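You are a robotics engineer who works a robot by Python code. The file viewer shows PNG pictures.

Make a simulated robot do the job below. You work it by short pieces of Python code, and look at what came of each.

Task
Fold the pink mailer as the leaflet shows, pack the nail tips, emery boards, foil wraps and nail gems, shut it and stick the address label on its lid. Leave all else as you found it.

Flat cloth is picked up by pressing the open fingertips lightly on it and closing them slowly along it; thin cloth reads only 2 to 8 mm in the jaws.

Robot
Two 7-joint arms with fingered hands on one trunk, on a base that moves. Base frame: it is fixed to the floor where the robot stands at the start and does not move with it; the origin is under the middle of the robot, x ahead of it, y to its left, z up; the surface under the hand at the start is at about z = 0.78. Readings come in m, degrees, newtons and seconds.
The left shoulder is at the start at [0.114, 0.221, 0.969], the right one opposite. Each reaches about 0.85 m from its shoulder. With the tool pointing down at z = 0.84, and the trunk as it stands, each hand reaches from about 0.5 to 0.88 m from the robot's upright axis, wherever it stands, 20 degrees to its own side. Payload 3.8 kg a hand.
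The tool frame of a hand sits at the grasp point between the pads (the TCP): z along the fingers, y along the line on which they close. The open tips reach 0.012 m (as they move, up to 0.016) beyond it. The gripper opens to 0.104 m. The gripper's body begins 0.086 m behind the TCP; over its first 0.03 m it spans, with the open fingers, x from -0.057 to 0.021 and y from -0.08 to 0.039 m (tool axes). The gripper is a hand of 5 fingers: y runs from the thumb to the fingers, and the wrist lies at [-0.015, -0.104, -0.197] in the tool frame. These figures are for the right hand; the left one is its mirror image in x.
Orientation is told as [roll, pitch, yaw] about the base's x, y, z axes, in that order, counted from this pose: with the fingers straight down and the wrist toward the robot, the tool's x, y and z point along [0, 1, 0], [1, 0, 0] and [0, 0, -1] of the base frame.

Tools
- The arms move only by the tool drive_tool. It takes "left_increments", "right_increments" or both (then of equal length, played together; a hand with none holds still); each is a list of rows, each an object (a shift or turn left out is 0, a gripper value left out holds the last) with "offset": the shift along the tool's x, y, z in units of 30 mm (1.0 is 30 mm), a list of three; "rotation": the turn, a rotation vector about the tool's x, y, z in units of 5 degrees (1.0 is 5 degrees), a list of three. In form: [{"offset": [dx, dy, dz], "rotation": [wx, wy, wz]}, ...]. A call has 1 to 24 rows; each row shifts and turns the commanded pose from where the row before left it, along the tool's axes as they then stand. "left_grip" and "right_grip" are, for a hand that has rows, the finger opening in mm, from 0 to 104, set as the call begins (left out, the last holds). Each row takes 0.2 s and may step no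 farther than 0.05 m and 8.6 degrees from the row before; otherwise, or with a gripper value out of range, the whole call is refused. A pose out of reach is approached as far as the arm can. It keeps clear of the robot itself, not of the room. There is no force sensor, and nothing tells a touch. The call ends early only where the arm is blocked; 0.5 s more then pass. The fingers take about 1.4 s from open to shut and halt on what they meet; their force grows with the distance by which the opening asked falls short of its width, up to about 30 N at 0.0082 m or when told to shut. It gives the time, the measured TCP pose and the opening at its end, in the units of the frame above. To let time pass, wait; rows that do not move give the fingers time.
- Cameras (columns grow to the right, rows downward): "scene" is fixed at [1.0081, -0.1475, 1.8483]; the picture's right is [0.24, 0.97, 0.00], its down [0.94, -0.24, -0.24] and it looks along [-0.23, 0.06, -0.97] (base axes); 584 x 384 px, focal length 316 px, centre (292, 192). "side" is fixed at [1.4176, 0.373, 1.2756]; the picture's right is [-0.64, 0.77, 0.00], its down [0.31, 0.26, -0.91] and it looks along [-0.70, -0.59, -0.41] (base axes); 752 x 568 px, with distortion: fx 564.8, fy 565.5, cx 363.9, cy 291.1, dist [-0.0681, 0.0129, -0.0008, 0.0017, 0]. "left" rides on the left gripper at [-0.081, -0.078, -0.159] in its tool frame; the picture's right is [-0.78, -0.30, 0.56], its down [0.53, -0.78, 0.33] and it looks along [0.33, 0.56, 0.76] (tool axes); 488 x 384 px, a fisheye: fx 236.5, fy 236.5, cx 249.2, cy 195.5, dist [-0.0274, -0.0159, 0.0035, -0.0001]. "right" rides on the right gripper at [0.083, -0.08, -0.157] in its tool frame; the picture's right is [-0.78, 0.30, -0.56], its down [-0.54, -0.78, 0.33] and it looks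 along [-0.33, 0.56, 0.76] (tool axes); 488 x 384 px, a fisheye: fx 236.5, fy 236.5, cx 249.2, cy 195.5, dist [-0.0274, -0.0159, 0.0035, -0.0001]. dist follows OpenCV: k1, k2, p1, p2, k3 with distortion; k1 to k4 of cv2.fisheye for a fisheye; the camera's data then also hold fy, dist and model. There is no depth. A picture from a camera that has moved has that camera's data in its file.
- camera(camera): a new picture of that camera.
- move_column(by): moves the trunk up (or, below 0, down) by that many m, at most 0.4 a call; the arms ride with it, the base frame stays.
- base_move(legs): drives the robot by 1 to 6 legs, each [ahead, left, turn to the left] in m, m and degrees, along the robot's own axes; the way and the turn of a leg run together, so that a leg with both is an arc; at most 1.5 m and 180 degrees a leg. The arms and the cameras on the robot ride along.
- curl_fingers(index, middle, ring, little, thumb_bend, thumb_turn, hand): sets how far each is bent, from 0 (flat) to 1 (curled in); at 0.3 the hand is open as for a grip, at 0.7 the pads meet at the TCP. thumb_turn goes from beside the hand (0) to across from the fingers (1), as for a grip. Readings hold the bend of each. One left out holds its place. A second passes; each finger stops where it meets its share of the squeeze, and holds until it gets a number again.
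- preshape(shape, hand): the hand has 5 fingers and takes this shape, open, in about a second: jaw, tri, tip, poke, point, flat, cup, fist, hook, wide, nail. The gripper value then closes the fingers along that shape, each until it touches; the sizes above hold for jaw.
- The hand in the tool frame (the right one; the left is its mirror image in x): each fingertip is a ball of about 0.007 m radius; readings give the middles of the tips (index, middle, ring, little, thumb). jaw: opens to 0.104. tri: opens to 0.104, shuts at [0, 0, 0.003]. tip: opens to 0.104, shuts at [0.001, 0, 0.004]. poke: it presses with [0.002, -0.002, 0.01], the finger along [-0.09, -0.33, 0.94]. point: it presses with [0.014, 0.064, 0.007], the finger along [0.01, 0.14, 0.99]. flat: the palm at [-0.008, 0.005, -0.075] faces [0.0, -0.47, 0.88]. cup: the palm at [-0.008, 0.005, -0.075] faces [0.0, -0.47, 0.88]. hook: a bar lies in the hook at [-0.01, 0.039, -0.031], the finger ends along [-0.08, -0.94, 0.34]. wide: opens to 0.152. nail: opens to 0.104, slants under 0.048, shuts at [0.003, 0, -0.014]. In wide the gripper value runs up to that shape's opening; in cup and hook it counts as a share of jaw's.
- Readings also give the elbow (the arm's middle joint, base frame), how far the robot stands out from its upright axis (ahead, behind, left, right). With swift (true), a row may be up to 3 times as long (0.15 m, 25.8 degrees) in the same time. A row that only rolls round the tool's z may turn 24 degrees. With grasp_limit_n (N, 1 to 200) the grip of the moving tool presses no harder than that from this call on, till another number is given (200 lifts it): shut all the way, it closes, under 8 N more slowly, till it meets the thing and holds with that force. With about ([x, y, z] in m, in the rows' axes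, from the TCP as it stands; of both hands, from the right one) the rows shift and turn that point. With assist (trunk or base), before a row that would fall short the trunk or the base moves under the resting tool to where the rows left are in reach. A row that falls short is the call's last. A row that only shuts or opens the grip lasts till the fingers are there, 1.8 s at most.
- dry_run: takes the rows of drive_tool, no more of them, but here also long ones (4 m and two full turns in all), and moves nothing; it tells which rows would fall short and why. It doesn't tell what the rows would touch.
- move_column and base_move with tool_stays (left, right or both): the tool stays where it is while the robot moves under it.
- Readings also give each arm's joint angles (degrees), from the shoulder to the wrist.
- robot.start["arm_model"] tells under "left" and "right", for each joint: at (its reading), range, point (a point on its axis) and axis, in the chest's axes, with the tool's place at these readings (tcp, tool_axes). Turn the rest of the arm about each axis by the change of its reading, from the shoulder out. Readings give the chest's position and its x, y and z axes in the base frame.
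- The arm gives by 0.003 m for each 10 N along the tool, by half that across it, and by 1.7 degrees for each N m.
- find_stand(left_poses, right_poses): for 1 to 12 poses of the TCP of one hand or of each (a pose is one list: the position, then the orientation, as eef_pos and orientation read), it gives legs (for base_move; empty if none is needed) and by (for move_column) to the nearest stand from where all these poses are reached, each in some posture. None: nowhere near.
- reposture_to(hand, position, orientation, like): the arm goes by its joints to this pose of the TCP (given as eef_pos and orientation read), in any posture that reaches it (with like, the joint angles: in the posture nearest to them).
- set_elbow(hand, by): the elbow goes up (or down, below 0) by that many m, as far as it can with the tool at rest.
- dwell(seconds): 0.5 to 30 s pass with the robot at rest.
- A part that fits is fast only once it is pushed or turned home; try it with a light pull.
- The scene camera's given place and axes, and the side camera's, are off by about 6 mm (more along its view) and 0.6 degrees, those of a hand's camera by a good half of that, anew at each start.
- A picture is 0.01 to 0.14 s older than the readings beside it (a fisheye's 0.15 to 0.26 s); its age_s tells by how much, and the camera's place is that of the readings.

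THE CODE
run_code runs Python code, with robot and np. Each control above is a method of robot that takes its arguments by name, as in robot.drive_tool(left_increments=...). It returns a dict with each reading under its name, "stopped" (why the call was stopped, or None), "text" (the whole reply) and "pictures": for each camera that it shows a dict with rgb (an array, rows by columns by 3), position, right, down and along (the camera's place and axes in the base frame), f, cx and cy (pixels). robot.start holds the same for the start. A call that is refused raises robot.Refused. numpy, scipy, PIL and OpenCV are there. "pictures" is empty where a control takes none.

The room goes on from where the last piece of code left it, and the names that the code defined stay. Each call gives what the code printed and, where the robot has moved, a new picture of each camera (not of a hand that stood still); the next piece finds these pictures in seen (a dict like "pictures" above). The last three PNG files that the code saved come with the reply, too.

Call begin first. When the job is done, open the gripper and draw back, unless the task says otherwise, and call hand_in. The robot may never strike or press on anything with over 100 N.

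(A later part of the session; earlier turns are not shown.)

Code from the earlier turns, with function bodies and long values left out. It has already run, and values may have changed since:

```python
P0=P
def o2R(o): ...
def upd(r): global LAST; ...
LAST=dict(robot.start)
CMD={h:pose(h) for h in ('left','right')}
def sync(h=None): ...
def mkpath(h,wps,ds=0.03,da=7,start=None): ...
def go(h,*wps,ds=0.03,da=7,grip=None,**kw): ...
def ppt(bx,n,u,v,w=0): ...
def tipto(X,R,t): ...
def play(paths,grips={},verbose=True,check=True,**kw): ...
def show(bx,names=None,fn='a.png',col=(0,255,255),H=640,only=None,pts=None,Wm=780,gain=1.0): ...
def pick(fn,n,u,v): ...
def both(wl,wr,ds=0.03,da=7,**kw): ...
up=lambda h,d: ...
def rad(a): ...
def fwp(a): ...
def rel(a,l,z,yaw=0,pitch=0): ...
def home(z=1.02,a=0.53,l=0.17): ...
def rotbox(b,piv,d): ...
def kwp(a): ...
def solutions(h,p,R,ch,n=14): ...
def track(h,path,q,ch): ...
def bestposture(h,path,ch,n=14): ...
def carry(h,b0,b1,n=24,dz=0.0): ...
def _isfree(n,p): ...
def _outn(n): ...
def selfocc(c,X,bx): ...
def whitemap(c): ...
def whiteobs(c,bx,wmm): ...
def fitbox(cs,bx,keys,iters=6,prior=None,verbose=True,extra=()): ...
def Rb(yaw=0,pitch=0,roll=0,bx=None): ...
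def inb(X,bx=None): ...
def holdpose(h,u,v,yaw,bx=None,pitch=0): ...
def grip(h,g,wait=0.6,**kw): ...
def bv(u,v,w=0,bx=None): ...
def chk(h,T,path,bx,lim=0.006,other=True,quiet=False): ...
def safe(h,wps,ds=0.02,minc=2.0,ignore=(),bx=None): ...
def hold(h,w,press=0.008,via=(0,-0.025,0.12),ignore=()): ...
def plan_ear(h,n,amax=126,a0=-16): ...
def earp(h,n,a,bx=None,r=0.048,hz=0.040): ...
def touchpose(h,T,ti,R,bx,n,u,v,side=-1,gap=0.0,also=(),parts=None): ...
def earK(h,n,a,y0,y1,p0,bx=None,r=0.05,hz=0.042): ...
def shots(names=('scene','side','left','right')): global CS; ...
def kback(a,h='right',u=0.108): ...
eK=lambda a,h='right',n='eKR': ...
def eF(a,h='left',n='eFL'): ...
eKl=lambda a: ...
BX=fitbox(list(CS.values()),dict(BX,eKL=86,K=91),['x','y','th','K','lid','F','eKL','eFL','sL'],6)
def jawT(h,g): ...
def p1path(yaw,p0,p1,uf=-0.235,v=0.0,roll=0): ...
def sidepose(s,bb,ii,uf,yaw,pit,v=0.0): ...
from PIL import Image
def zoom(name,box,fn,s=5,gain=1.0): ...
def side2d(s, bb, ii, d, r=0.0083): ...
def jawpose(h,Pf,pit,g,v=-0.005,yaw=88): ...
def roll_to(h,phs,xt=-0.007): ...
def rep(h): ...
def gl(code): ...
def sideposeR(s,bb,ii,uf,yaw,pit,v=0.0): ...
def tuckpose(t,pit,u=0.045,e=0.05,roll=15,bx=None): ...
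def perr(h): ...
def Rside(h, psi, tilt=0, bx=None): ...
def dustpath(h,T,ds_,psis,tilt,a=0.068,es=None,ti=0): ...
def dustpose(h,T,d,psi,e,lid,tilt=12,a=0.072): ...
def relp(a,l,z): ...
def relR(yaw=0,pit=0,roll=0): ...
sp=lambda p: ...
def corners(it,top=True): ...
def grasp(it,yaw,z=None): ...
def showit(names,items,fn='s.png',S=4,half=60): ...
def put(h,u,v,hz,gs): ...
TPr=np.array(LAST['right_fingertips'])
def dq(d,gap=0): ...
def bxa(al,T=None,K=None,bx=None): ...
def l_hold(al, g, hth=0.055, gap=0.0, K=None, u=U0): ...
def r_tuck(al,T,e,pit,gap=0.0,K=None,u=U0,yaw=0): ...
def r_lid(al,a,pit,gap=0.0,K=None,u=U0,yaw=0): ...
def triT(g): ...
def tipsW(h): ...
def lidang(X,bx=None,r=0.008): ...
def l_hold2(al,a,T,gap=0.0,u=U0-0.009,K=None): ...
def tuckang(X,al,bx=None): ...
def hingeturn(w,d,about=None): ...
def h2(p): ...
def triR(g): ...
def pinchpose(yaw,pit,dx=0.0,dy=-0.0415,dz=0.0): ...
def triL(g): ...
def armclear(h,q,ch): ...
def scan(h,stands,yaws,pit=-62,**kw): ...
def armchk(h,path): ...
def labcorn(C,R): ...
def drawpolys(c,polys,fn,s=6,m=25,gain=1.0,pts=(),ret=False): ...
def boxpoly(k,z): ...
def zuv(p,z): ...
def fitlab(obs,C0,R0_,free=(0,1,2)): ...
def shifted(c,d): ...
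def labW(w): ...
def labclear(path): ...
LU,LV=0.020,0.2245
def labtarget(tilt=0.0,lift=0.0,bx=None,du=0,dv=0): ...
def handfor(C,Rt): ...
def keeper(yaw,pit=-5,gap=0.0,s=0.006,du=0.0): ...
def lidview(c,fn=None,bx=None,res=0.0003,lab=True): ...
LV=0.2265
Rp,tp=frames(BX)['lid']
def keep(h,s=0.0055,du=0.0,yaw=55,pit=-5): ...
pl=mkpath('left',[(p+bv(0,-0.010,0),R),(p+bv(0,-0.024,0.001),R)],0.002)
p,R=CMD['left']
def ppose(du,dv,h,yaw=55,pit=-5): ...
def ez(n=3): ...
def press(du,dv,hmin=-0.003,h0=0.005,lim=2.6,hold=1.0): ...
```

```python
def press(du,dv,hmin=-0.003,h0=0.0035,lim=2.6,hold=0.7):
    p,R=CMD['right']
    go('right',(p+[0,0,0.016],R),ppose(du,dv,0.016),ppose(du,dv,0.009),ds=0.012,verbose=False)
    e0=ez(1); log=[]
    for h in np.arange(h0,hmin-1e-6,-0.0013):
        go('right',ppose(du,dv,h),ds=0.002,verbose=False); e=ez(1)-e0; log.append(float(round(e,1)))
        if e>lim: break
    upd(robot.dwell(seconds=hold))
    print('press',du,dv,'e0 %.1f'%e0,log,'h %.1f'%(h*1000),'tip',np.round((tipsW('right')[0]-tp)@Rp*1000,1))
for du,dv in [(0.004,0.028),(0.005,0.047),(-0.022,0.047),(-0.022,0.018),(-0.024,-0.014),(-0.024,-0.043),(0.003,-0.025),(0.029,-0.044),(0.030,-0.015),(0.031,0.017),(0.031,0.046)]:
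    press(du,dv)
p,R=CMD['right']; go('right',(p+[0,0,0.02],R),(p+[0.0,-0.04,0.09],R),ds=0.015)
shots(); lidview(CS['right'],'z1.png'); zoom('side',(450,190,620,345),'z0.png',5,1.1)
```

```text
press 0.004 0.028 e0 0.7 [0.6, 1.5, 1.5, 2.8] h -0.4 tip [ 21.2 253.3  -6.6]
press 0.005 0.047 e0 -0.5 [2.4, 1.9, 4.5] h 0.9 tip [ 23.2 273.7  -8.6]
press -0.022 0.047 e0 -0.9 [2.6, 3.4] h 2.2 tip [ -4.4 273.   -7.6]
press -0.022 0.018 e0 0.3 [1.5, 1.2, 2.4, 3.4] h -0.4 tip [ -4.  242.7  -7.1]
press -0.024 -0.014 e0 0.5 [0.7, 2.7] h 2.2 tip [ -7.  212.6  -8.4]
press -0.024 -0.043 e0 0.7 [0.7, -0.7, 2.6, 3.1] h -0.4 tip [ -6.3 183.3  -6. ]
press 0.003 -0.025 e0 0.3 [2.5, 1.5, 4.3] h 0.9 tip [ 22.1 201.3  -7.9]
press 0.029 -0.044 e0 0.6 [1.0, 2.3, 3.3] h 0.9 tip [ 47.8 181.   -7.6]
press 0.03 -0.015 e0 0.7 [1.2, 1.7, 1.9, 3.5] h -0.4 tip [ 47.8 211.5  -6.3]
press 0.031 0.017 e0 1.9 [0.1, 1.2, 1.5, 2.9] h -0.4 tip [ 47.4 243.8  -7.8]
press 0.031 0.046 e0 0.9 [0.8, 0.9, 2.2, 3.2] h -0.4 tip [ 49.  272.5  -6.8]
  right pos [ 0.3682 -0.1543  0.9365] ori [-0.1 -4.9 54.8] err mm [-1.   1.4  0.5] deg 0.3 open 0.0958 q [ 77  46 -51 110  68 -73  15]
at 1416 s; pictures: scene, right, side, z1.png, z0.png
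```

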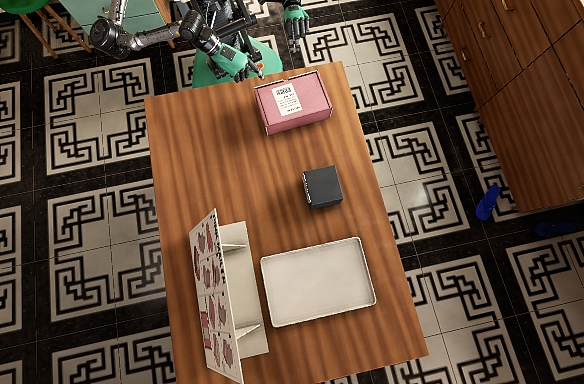

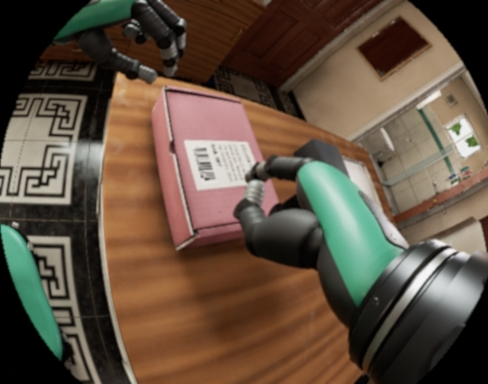

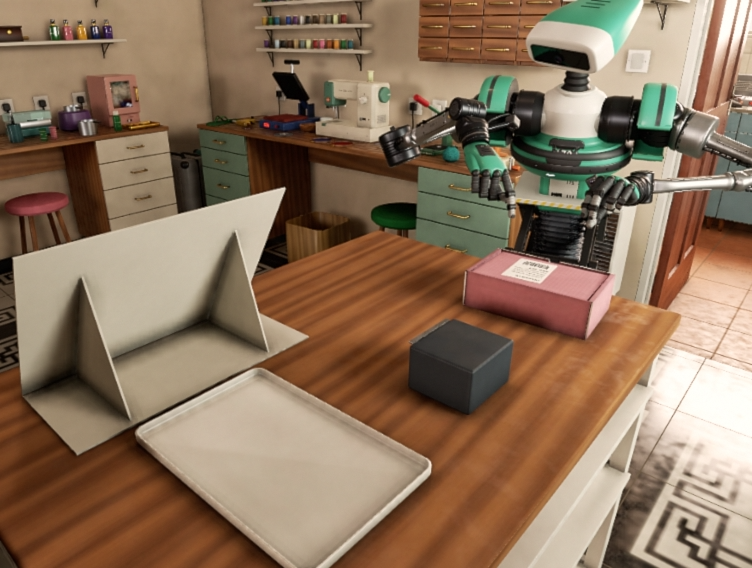

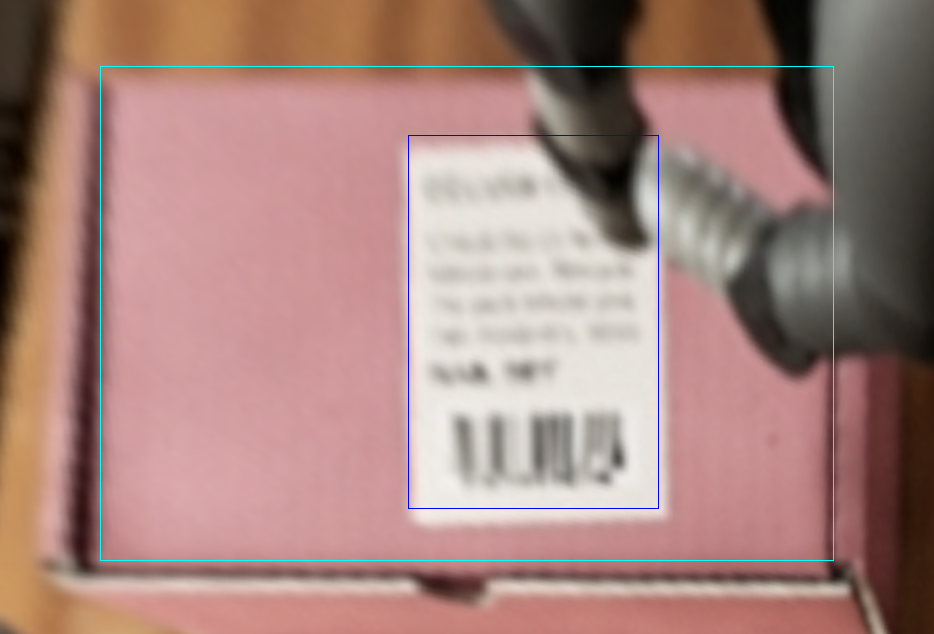

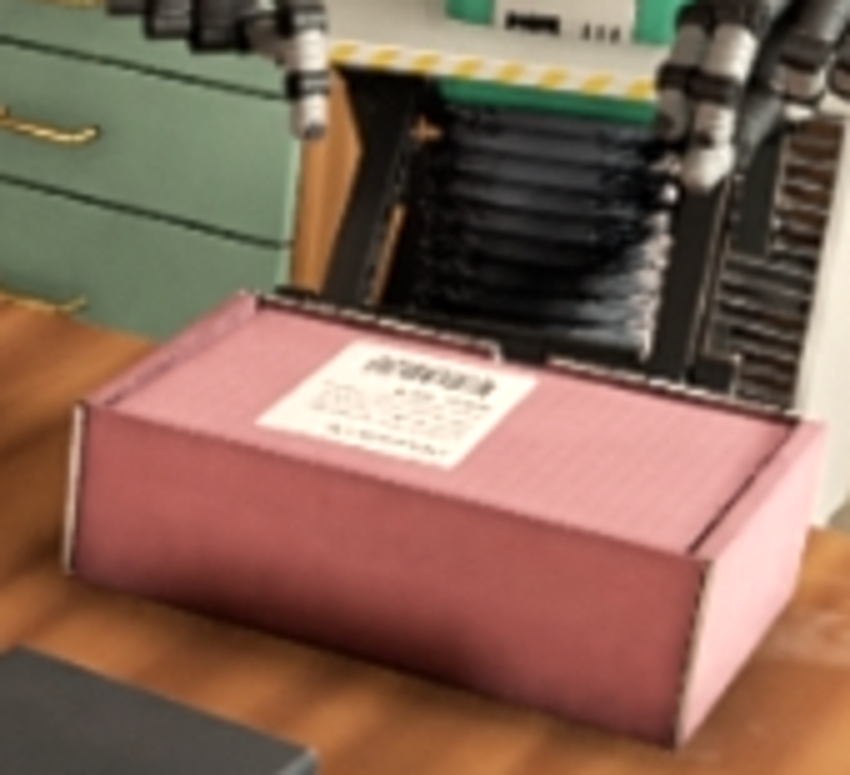

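```python
A0=CS['side']['rgb'].copy()
go('right',ppose(0.0,0.04,0.03),ppose(0.0,0.04,0.009),ds=0.015,verbose=False); e0=ez(1)
go('right',ppose(0.0,0.04,0.0035),ds=0.002,verbose=False); print('load',ez(1)-e0)
go('right',ppose(0.009,0.04,0.0035),ds=0.0015); print('load',ez(1)-e0, np.round((tipsW('right')[0]-tp)@Rp*1000,1))
p,R=CMD['right']; go('right',(p+[0,0,0.02],R),(ppose(0.031,0.046,0.0)[0]+[0.0,-0.04,0.09],R),ds=0.015)
shots(); lidview(CS['right'],'z1.png')
a=A0[235:345,450:620].astype(float).mean(2); b_=CS['side']['rgb'][235:345,450:620].astype(float).mean(2)
Image.fromarray(np.dstack([a,b_,b_]).astype(np.uint8)).resize((170*6,110*6),Image.BICUBIC).save('z0.png')
```

```text
load 0.4947652187001772
  right pos [ 0.3721 -0.0924  0.852 ] ori [ 0.  -5.2 54.7] err mm [-1.1  0.9  1.9] deg 0.4 open 0.0 q [ 72  36 -60 103  56 -65  18]
load 0.5947652187002772 [ 26.3 267.3  -7.8]
  right pos [ 0.3673 -0.1546  0.9364] ori [-0.1 -5.1 54.8] err mm [-1.9  1.1  0. ] deg 0.3 open 0.0963 q [ 77  46 -51 110  68 -73  15]
at 1425 s; pictures: scene, side, z1.png, z0.png
```

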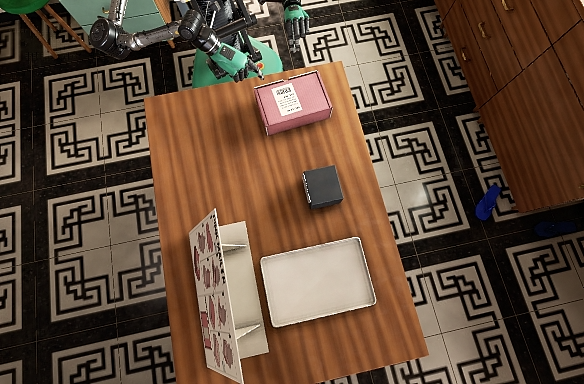

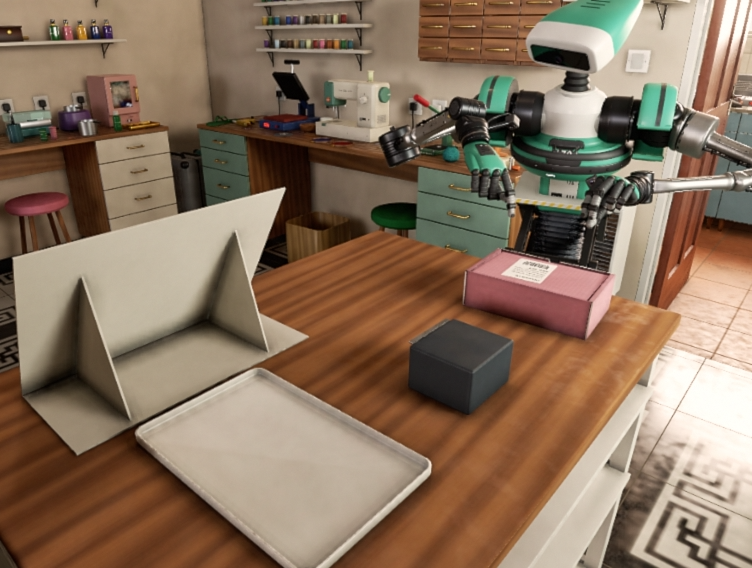

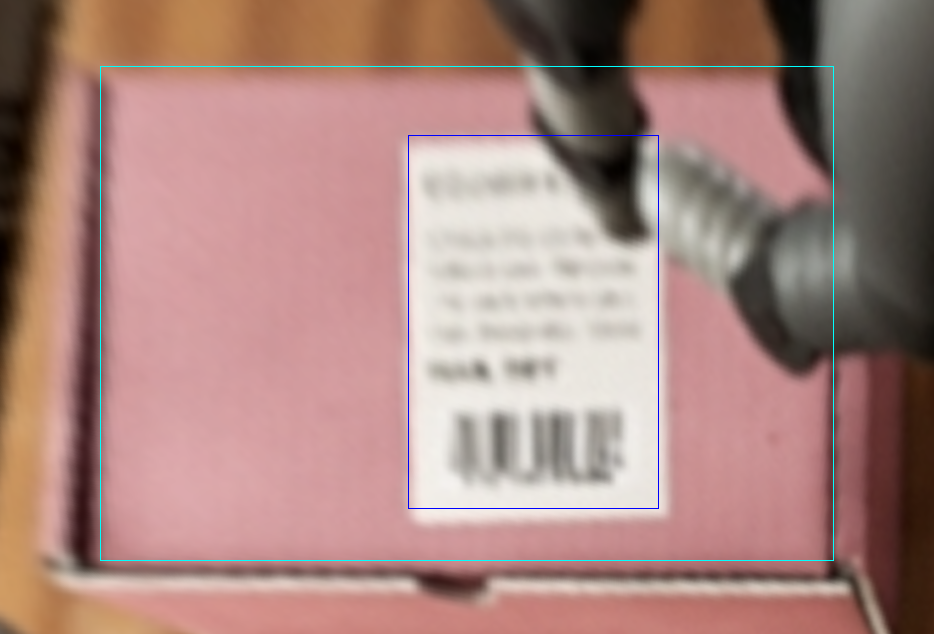

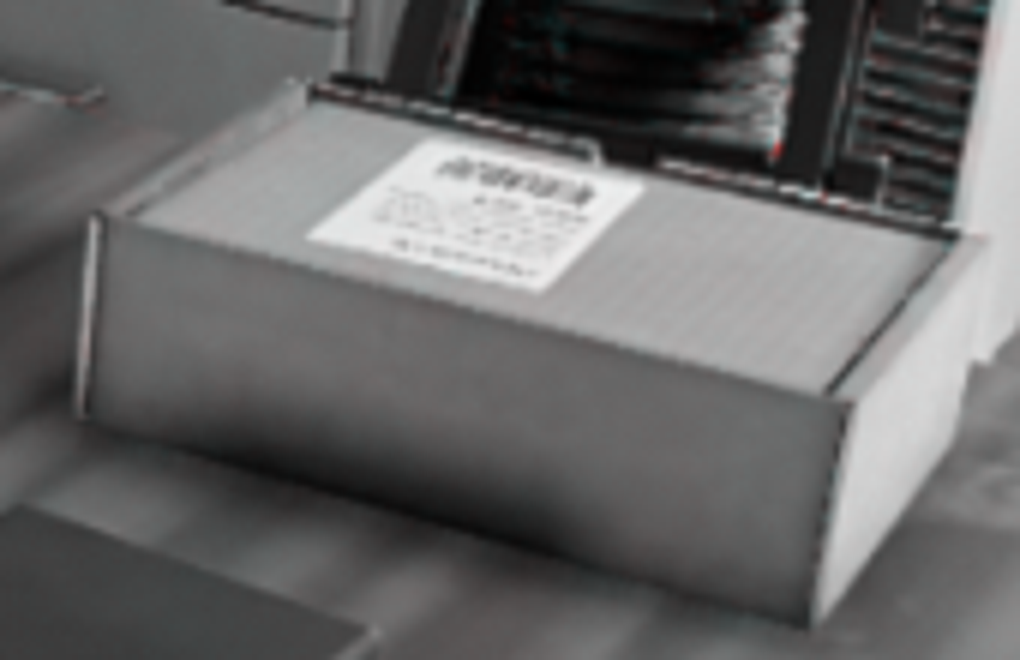

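```python
A0=CS['side']['rgb'].copy()
go('right',ppose(0.0,0.035,0.03),ppose(0.0,0.035,0.009),ds=0.015,verbose=False); e0=ez(2)
go('right',ppose(0.0,0.035,0.002),ds=0.002,verbose=False); print('load',ez(2)-e0)
go('right',ppose(0.008,0.035,0.002),ds=0.0015); print('load',ez(1)-e0, np.round((tipsW('right')[0]-tp)@Rp*1000,1),LAST['right_fingertips'][0])
p,R=CMD['right']; go('right',(p+[0,0,0.02],R),(ppose(0.031,0.046,0.0)[0]+[0.0,-0.04,0.09],R),ds=0.015)
shots(); lidview(CS['right'],'z1.png')
a=A0[235:345,450:620].astype(float).mean(2); b_=CS['side']['rgb'][235:345,450:620].astype(float).mean(2)
Image.fromarray(np.dstack([a,b_,b_]).astype(np.uint8)).resize((170*6,110*6),Image.BICUBIC).save('z0.png')
```

```text
load 1.84333755107291
  right pos [ 0.3783 -0.0906  0.8518] ori [ 0.1 -5.3 54.9] err mm [0.1 1.3 2.9] deg 0.3 open 0.0002 q [ 72  36 -59 101  56 -64  17]
load 2.043337551072888 [ 27.  260.4  -8.1] [0.0131, 0.0629, -0.0003]
  right pos [ 0.3683 -0.1548  0.9392] ori [-0.1 -5.2 54.8] err mm [-0.9  0.9  2.8] deg 0.3 open 0.0961 q [ 78  46 -52 110  68 -73  15]
at 1435 s; pictures: scene, side, z1.png, z0.png
```

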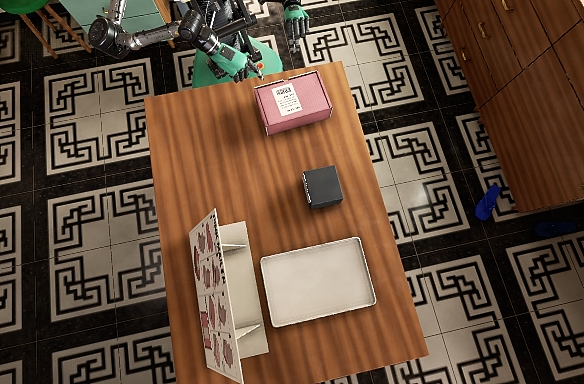

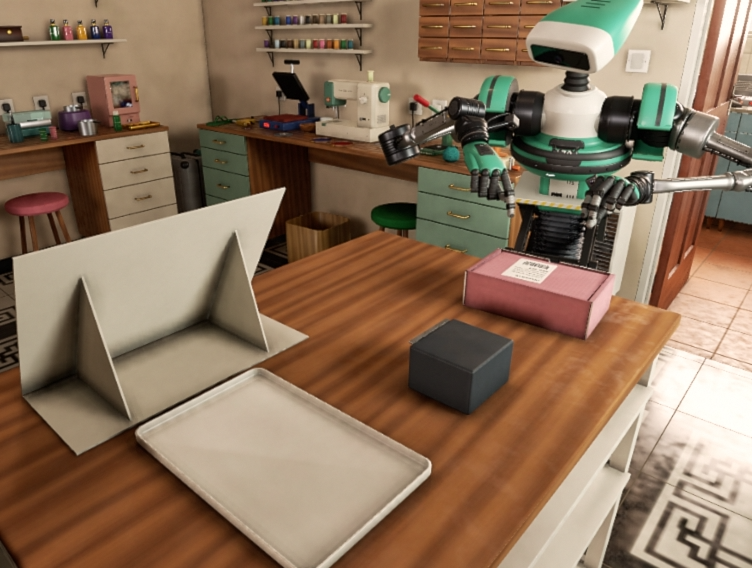

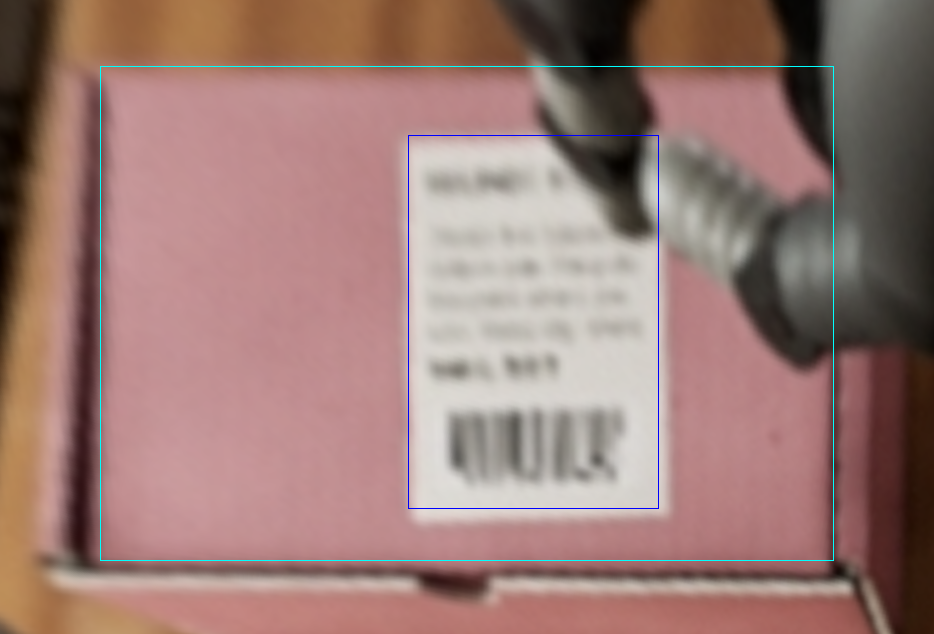

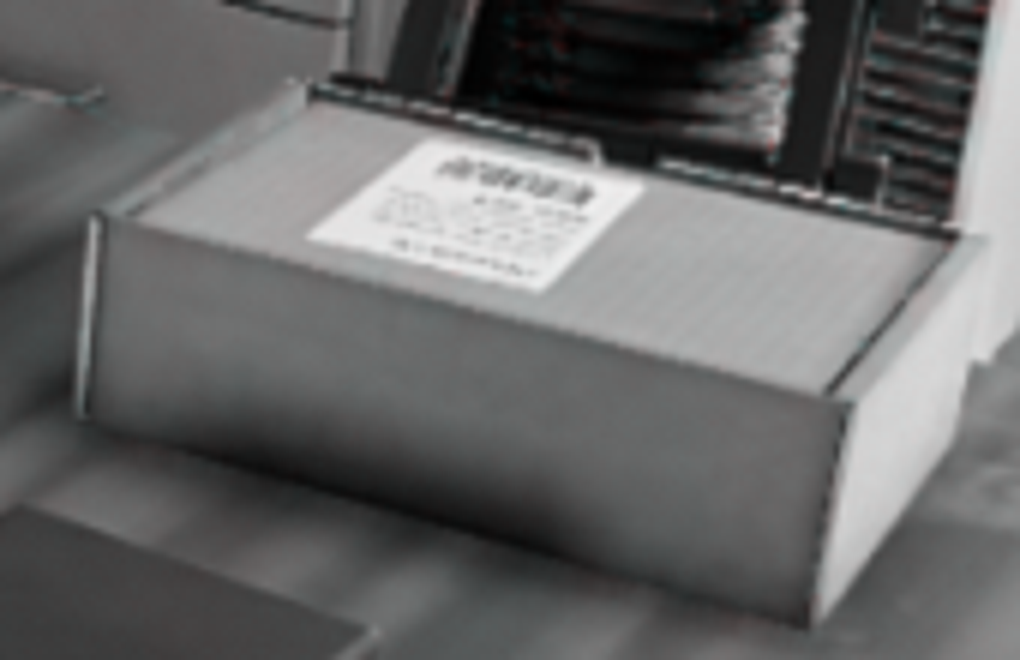

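```python
safe('right',[(relp(0.52,-0.22,1.10),relR(20,-20))],0.03,minc=20)
safe('left',[(relp(0.54,0.20,1.10),relR(-15,-25))],0.03,minc=20)
upd(robot.preshape(shape='jaw',hand='right')); upd(robot.preshape(shape='jaw',hand='left')); sync()
grip('left',104,0.5,grasp_limit_n=200); grip('right',104,0.5,grasp_limit_n=200)
upd(robot.dwell(seconds=15))
shots()
b=fitbox(list(CS.values()),dict(BX),['x','y','th','F','sL','sR'],span=8)
show(b,['left','right'],'s2.png')
ims=[]
for n in('scene','side'):
    a=P0[n]['rgb'].astype(float).mean(2); b_=CS[n]['rgb'].astype(float).mean(2)
    ims.append(Image.fromarray(np.dstack([a,b_,b_]).astype(np.uint8)))
ims[0].resize((1168,768),Image.BICUBIC).save('z0.png'); ims[1].resize((1128,852),Image.BICUBIC).save('z1.png')
```

```text
right 8 clear {} ik 0.0000 marg 21
  right pos [ 0.3638 -0.288   1.1008] ori [  0.2 -20.1  34.6] err mm [-1.  -0.5  0.8] deg 0.2 open 0.0961 q [ 82  70 -34 123  76 -74  29]
left 7 clear {} ik 0.0000 marg 5
  left pos [0.2768 0.126  1.0994] ori [ -0.1 -25.2  -0.3] err mm [-0.8  2.2 -0.6] deg 0.2 open 0.0132 q [106  74 -64 125  69 -64  42]
left opening 0.1012 [[-0.0063, 0.0578, 0.0029], [0.0116, 0.0593, 0.004], [0.0274, 0.0591, 0.0005], [0.0427, 0.0567, -0.0186], [-0.0012, -0.0603, 0.0022]]
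right opening 0.097 [[0.0056, 0.0575, 0.0029], [-0.0113, 0.06, 0.0039], [-0.0284, 0.0595, 0.0005], [-0.0427, 0.0544, -0.0171], [0.0, -0.0597, 0.0026]]
fit x=0.4341 y=-0.0021 th=-86.1(0) F=86.4(0) sL=88.2(0) sR=89.0(0) | n [220, 188, 213, 228] [0, 0, 30, 34] med 0.66
at 1460 s; pictures: scene, right, left, side, s2.png, z0.png, z1.png
```

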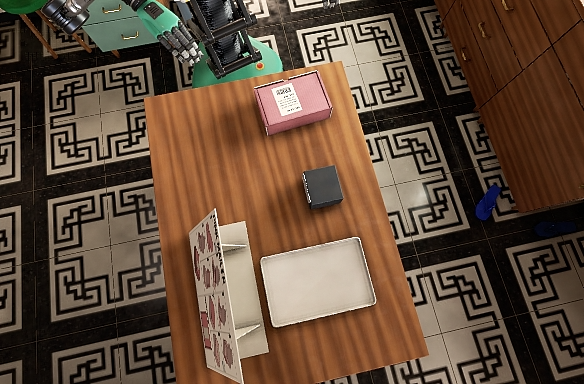

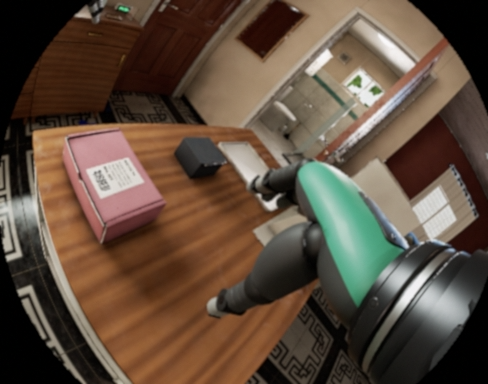

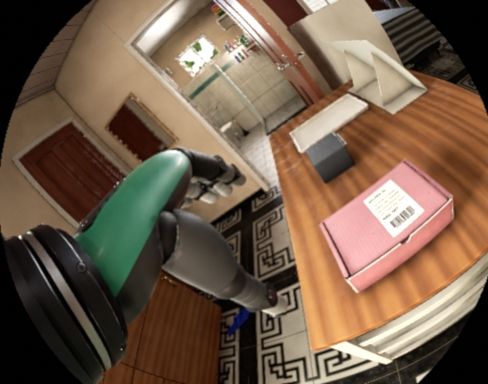

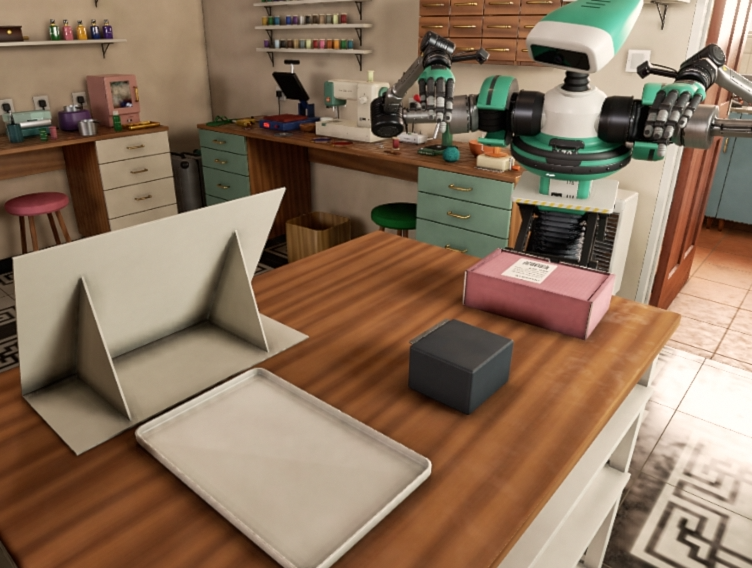

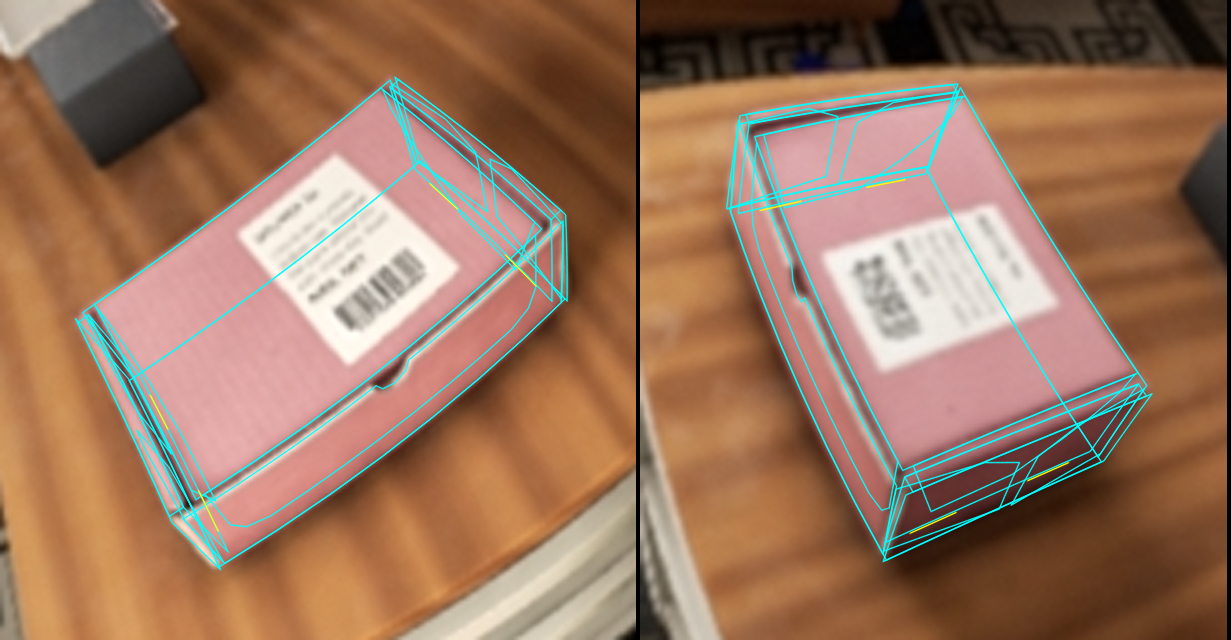

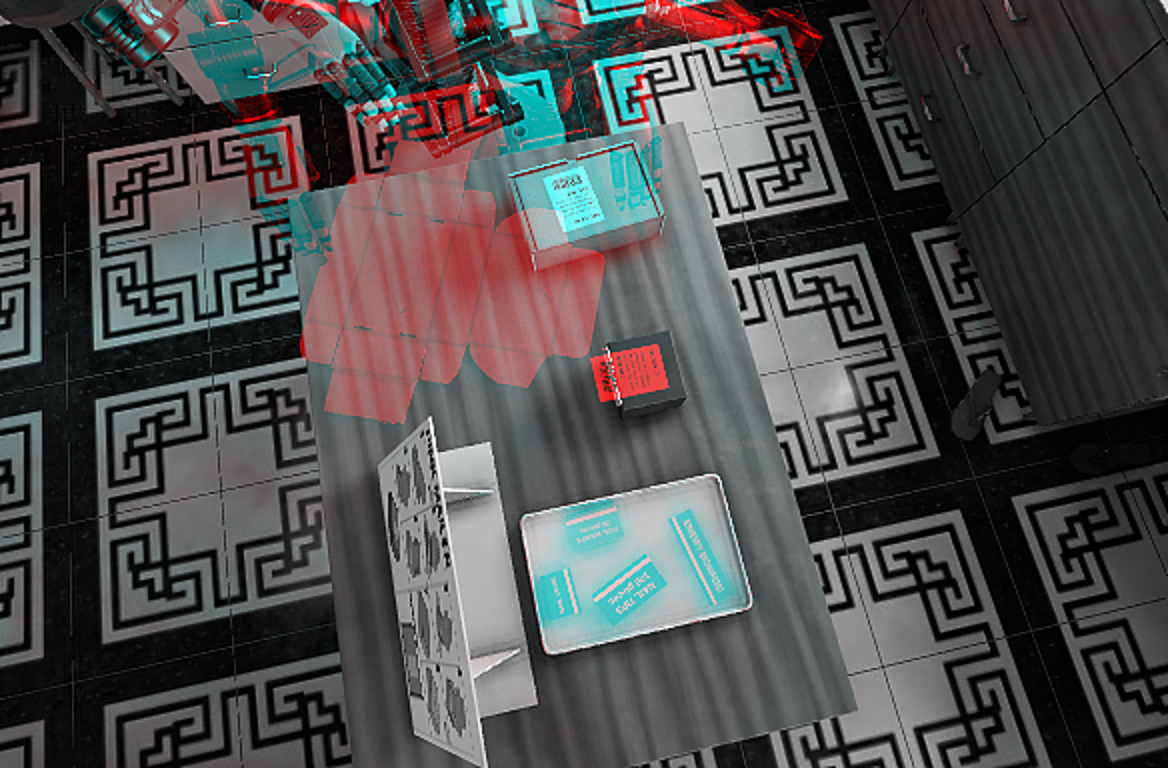

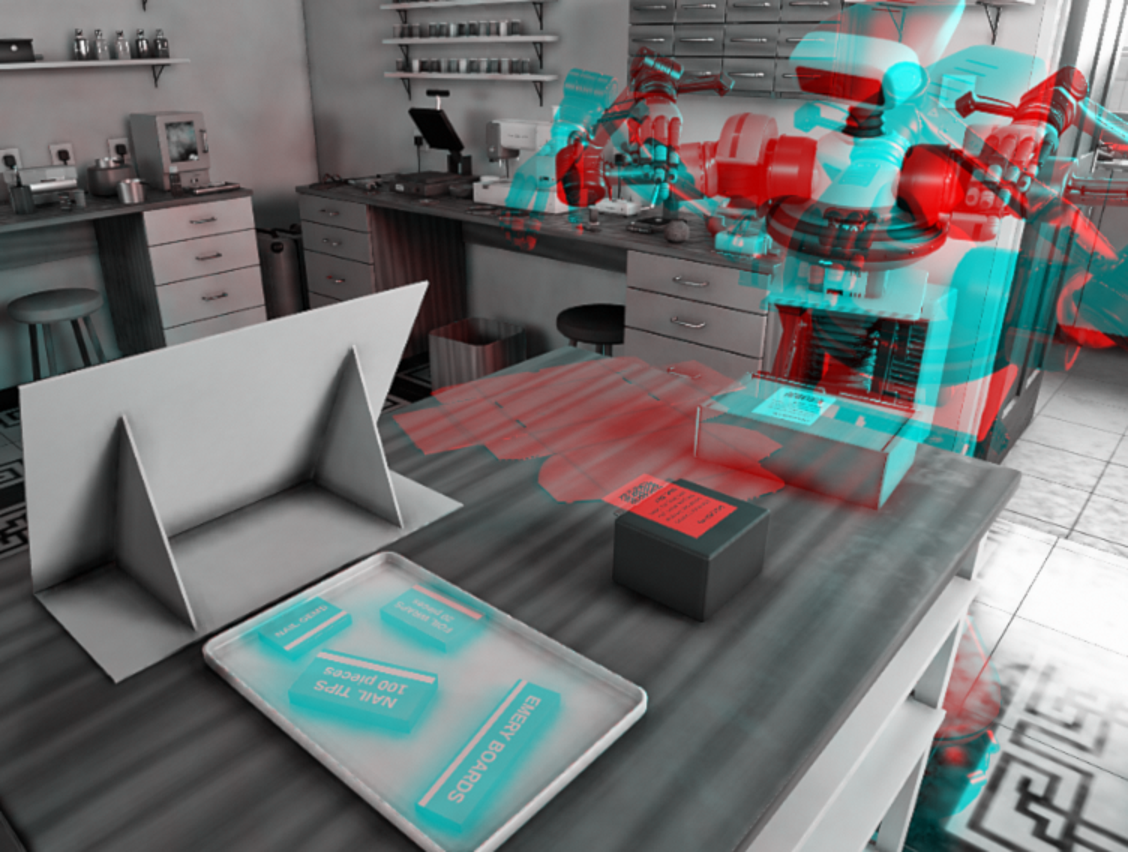

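Request:
hand_in()

```text
Handed in.
```

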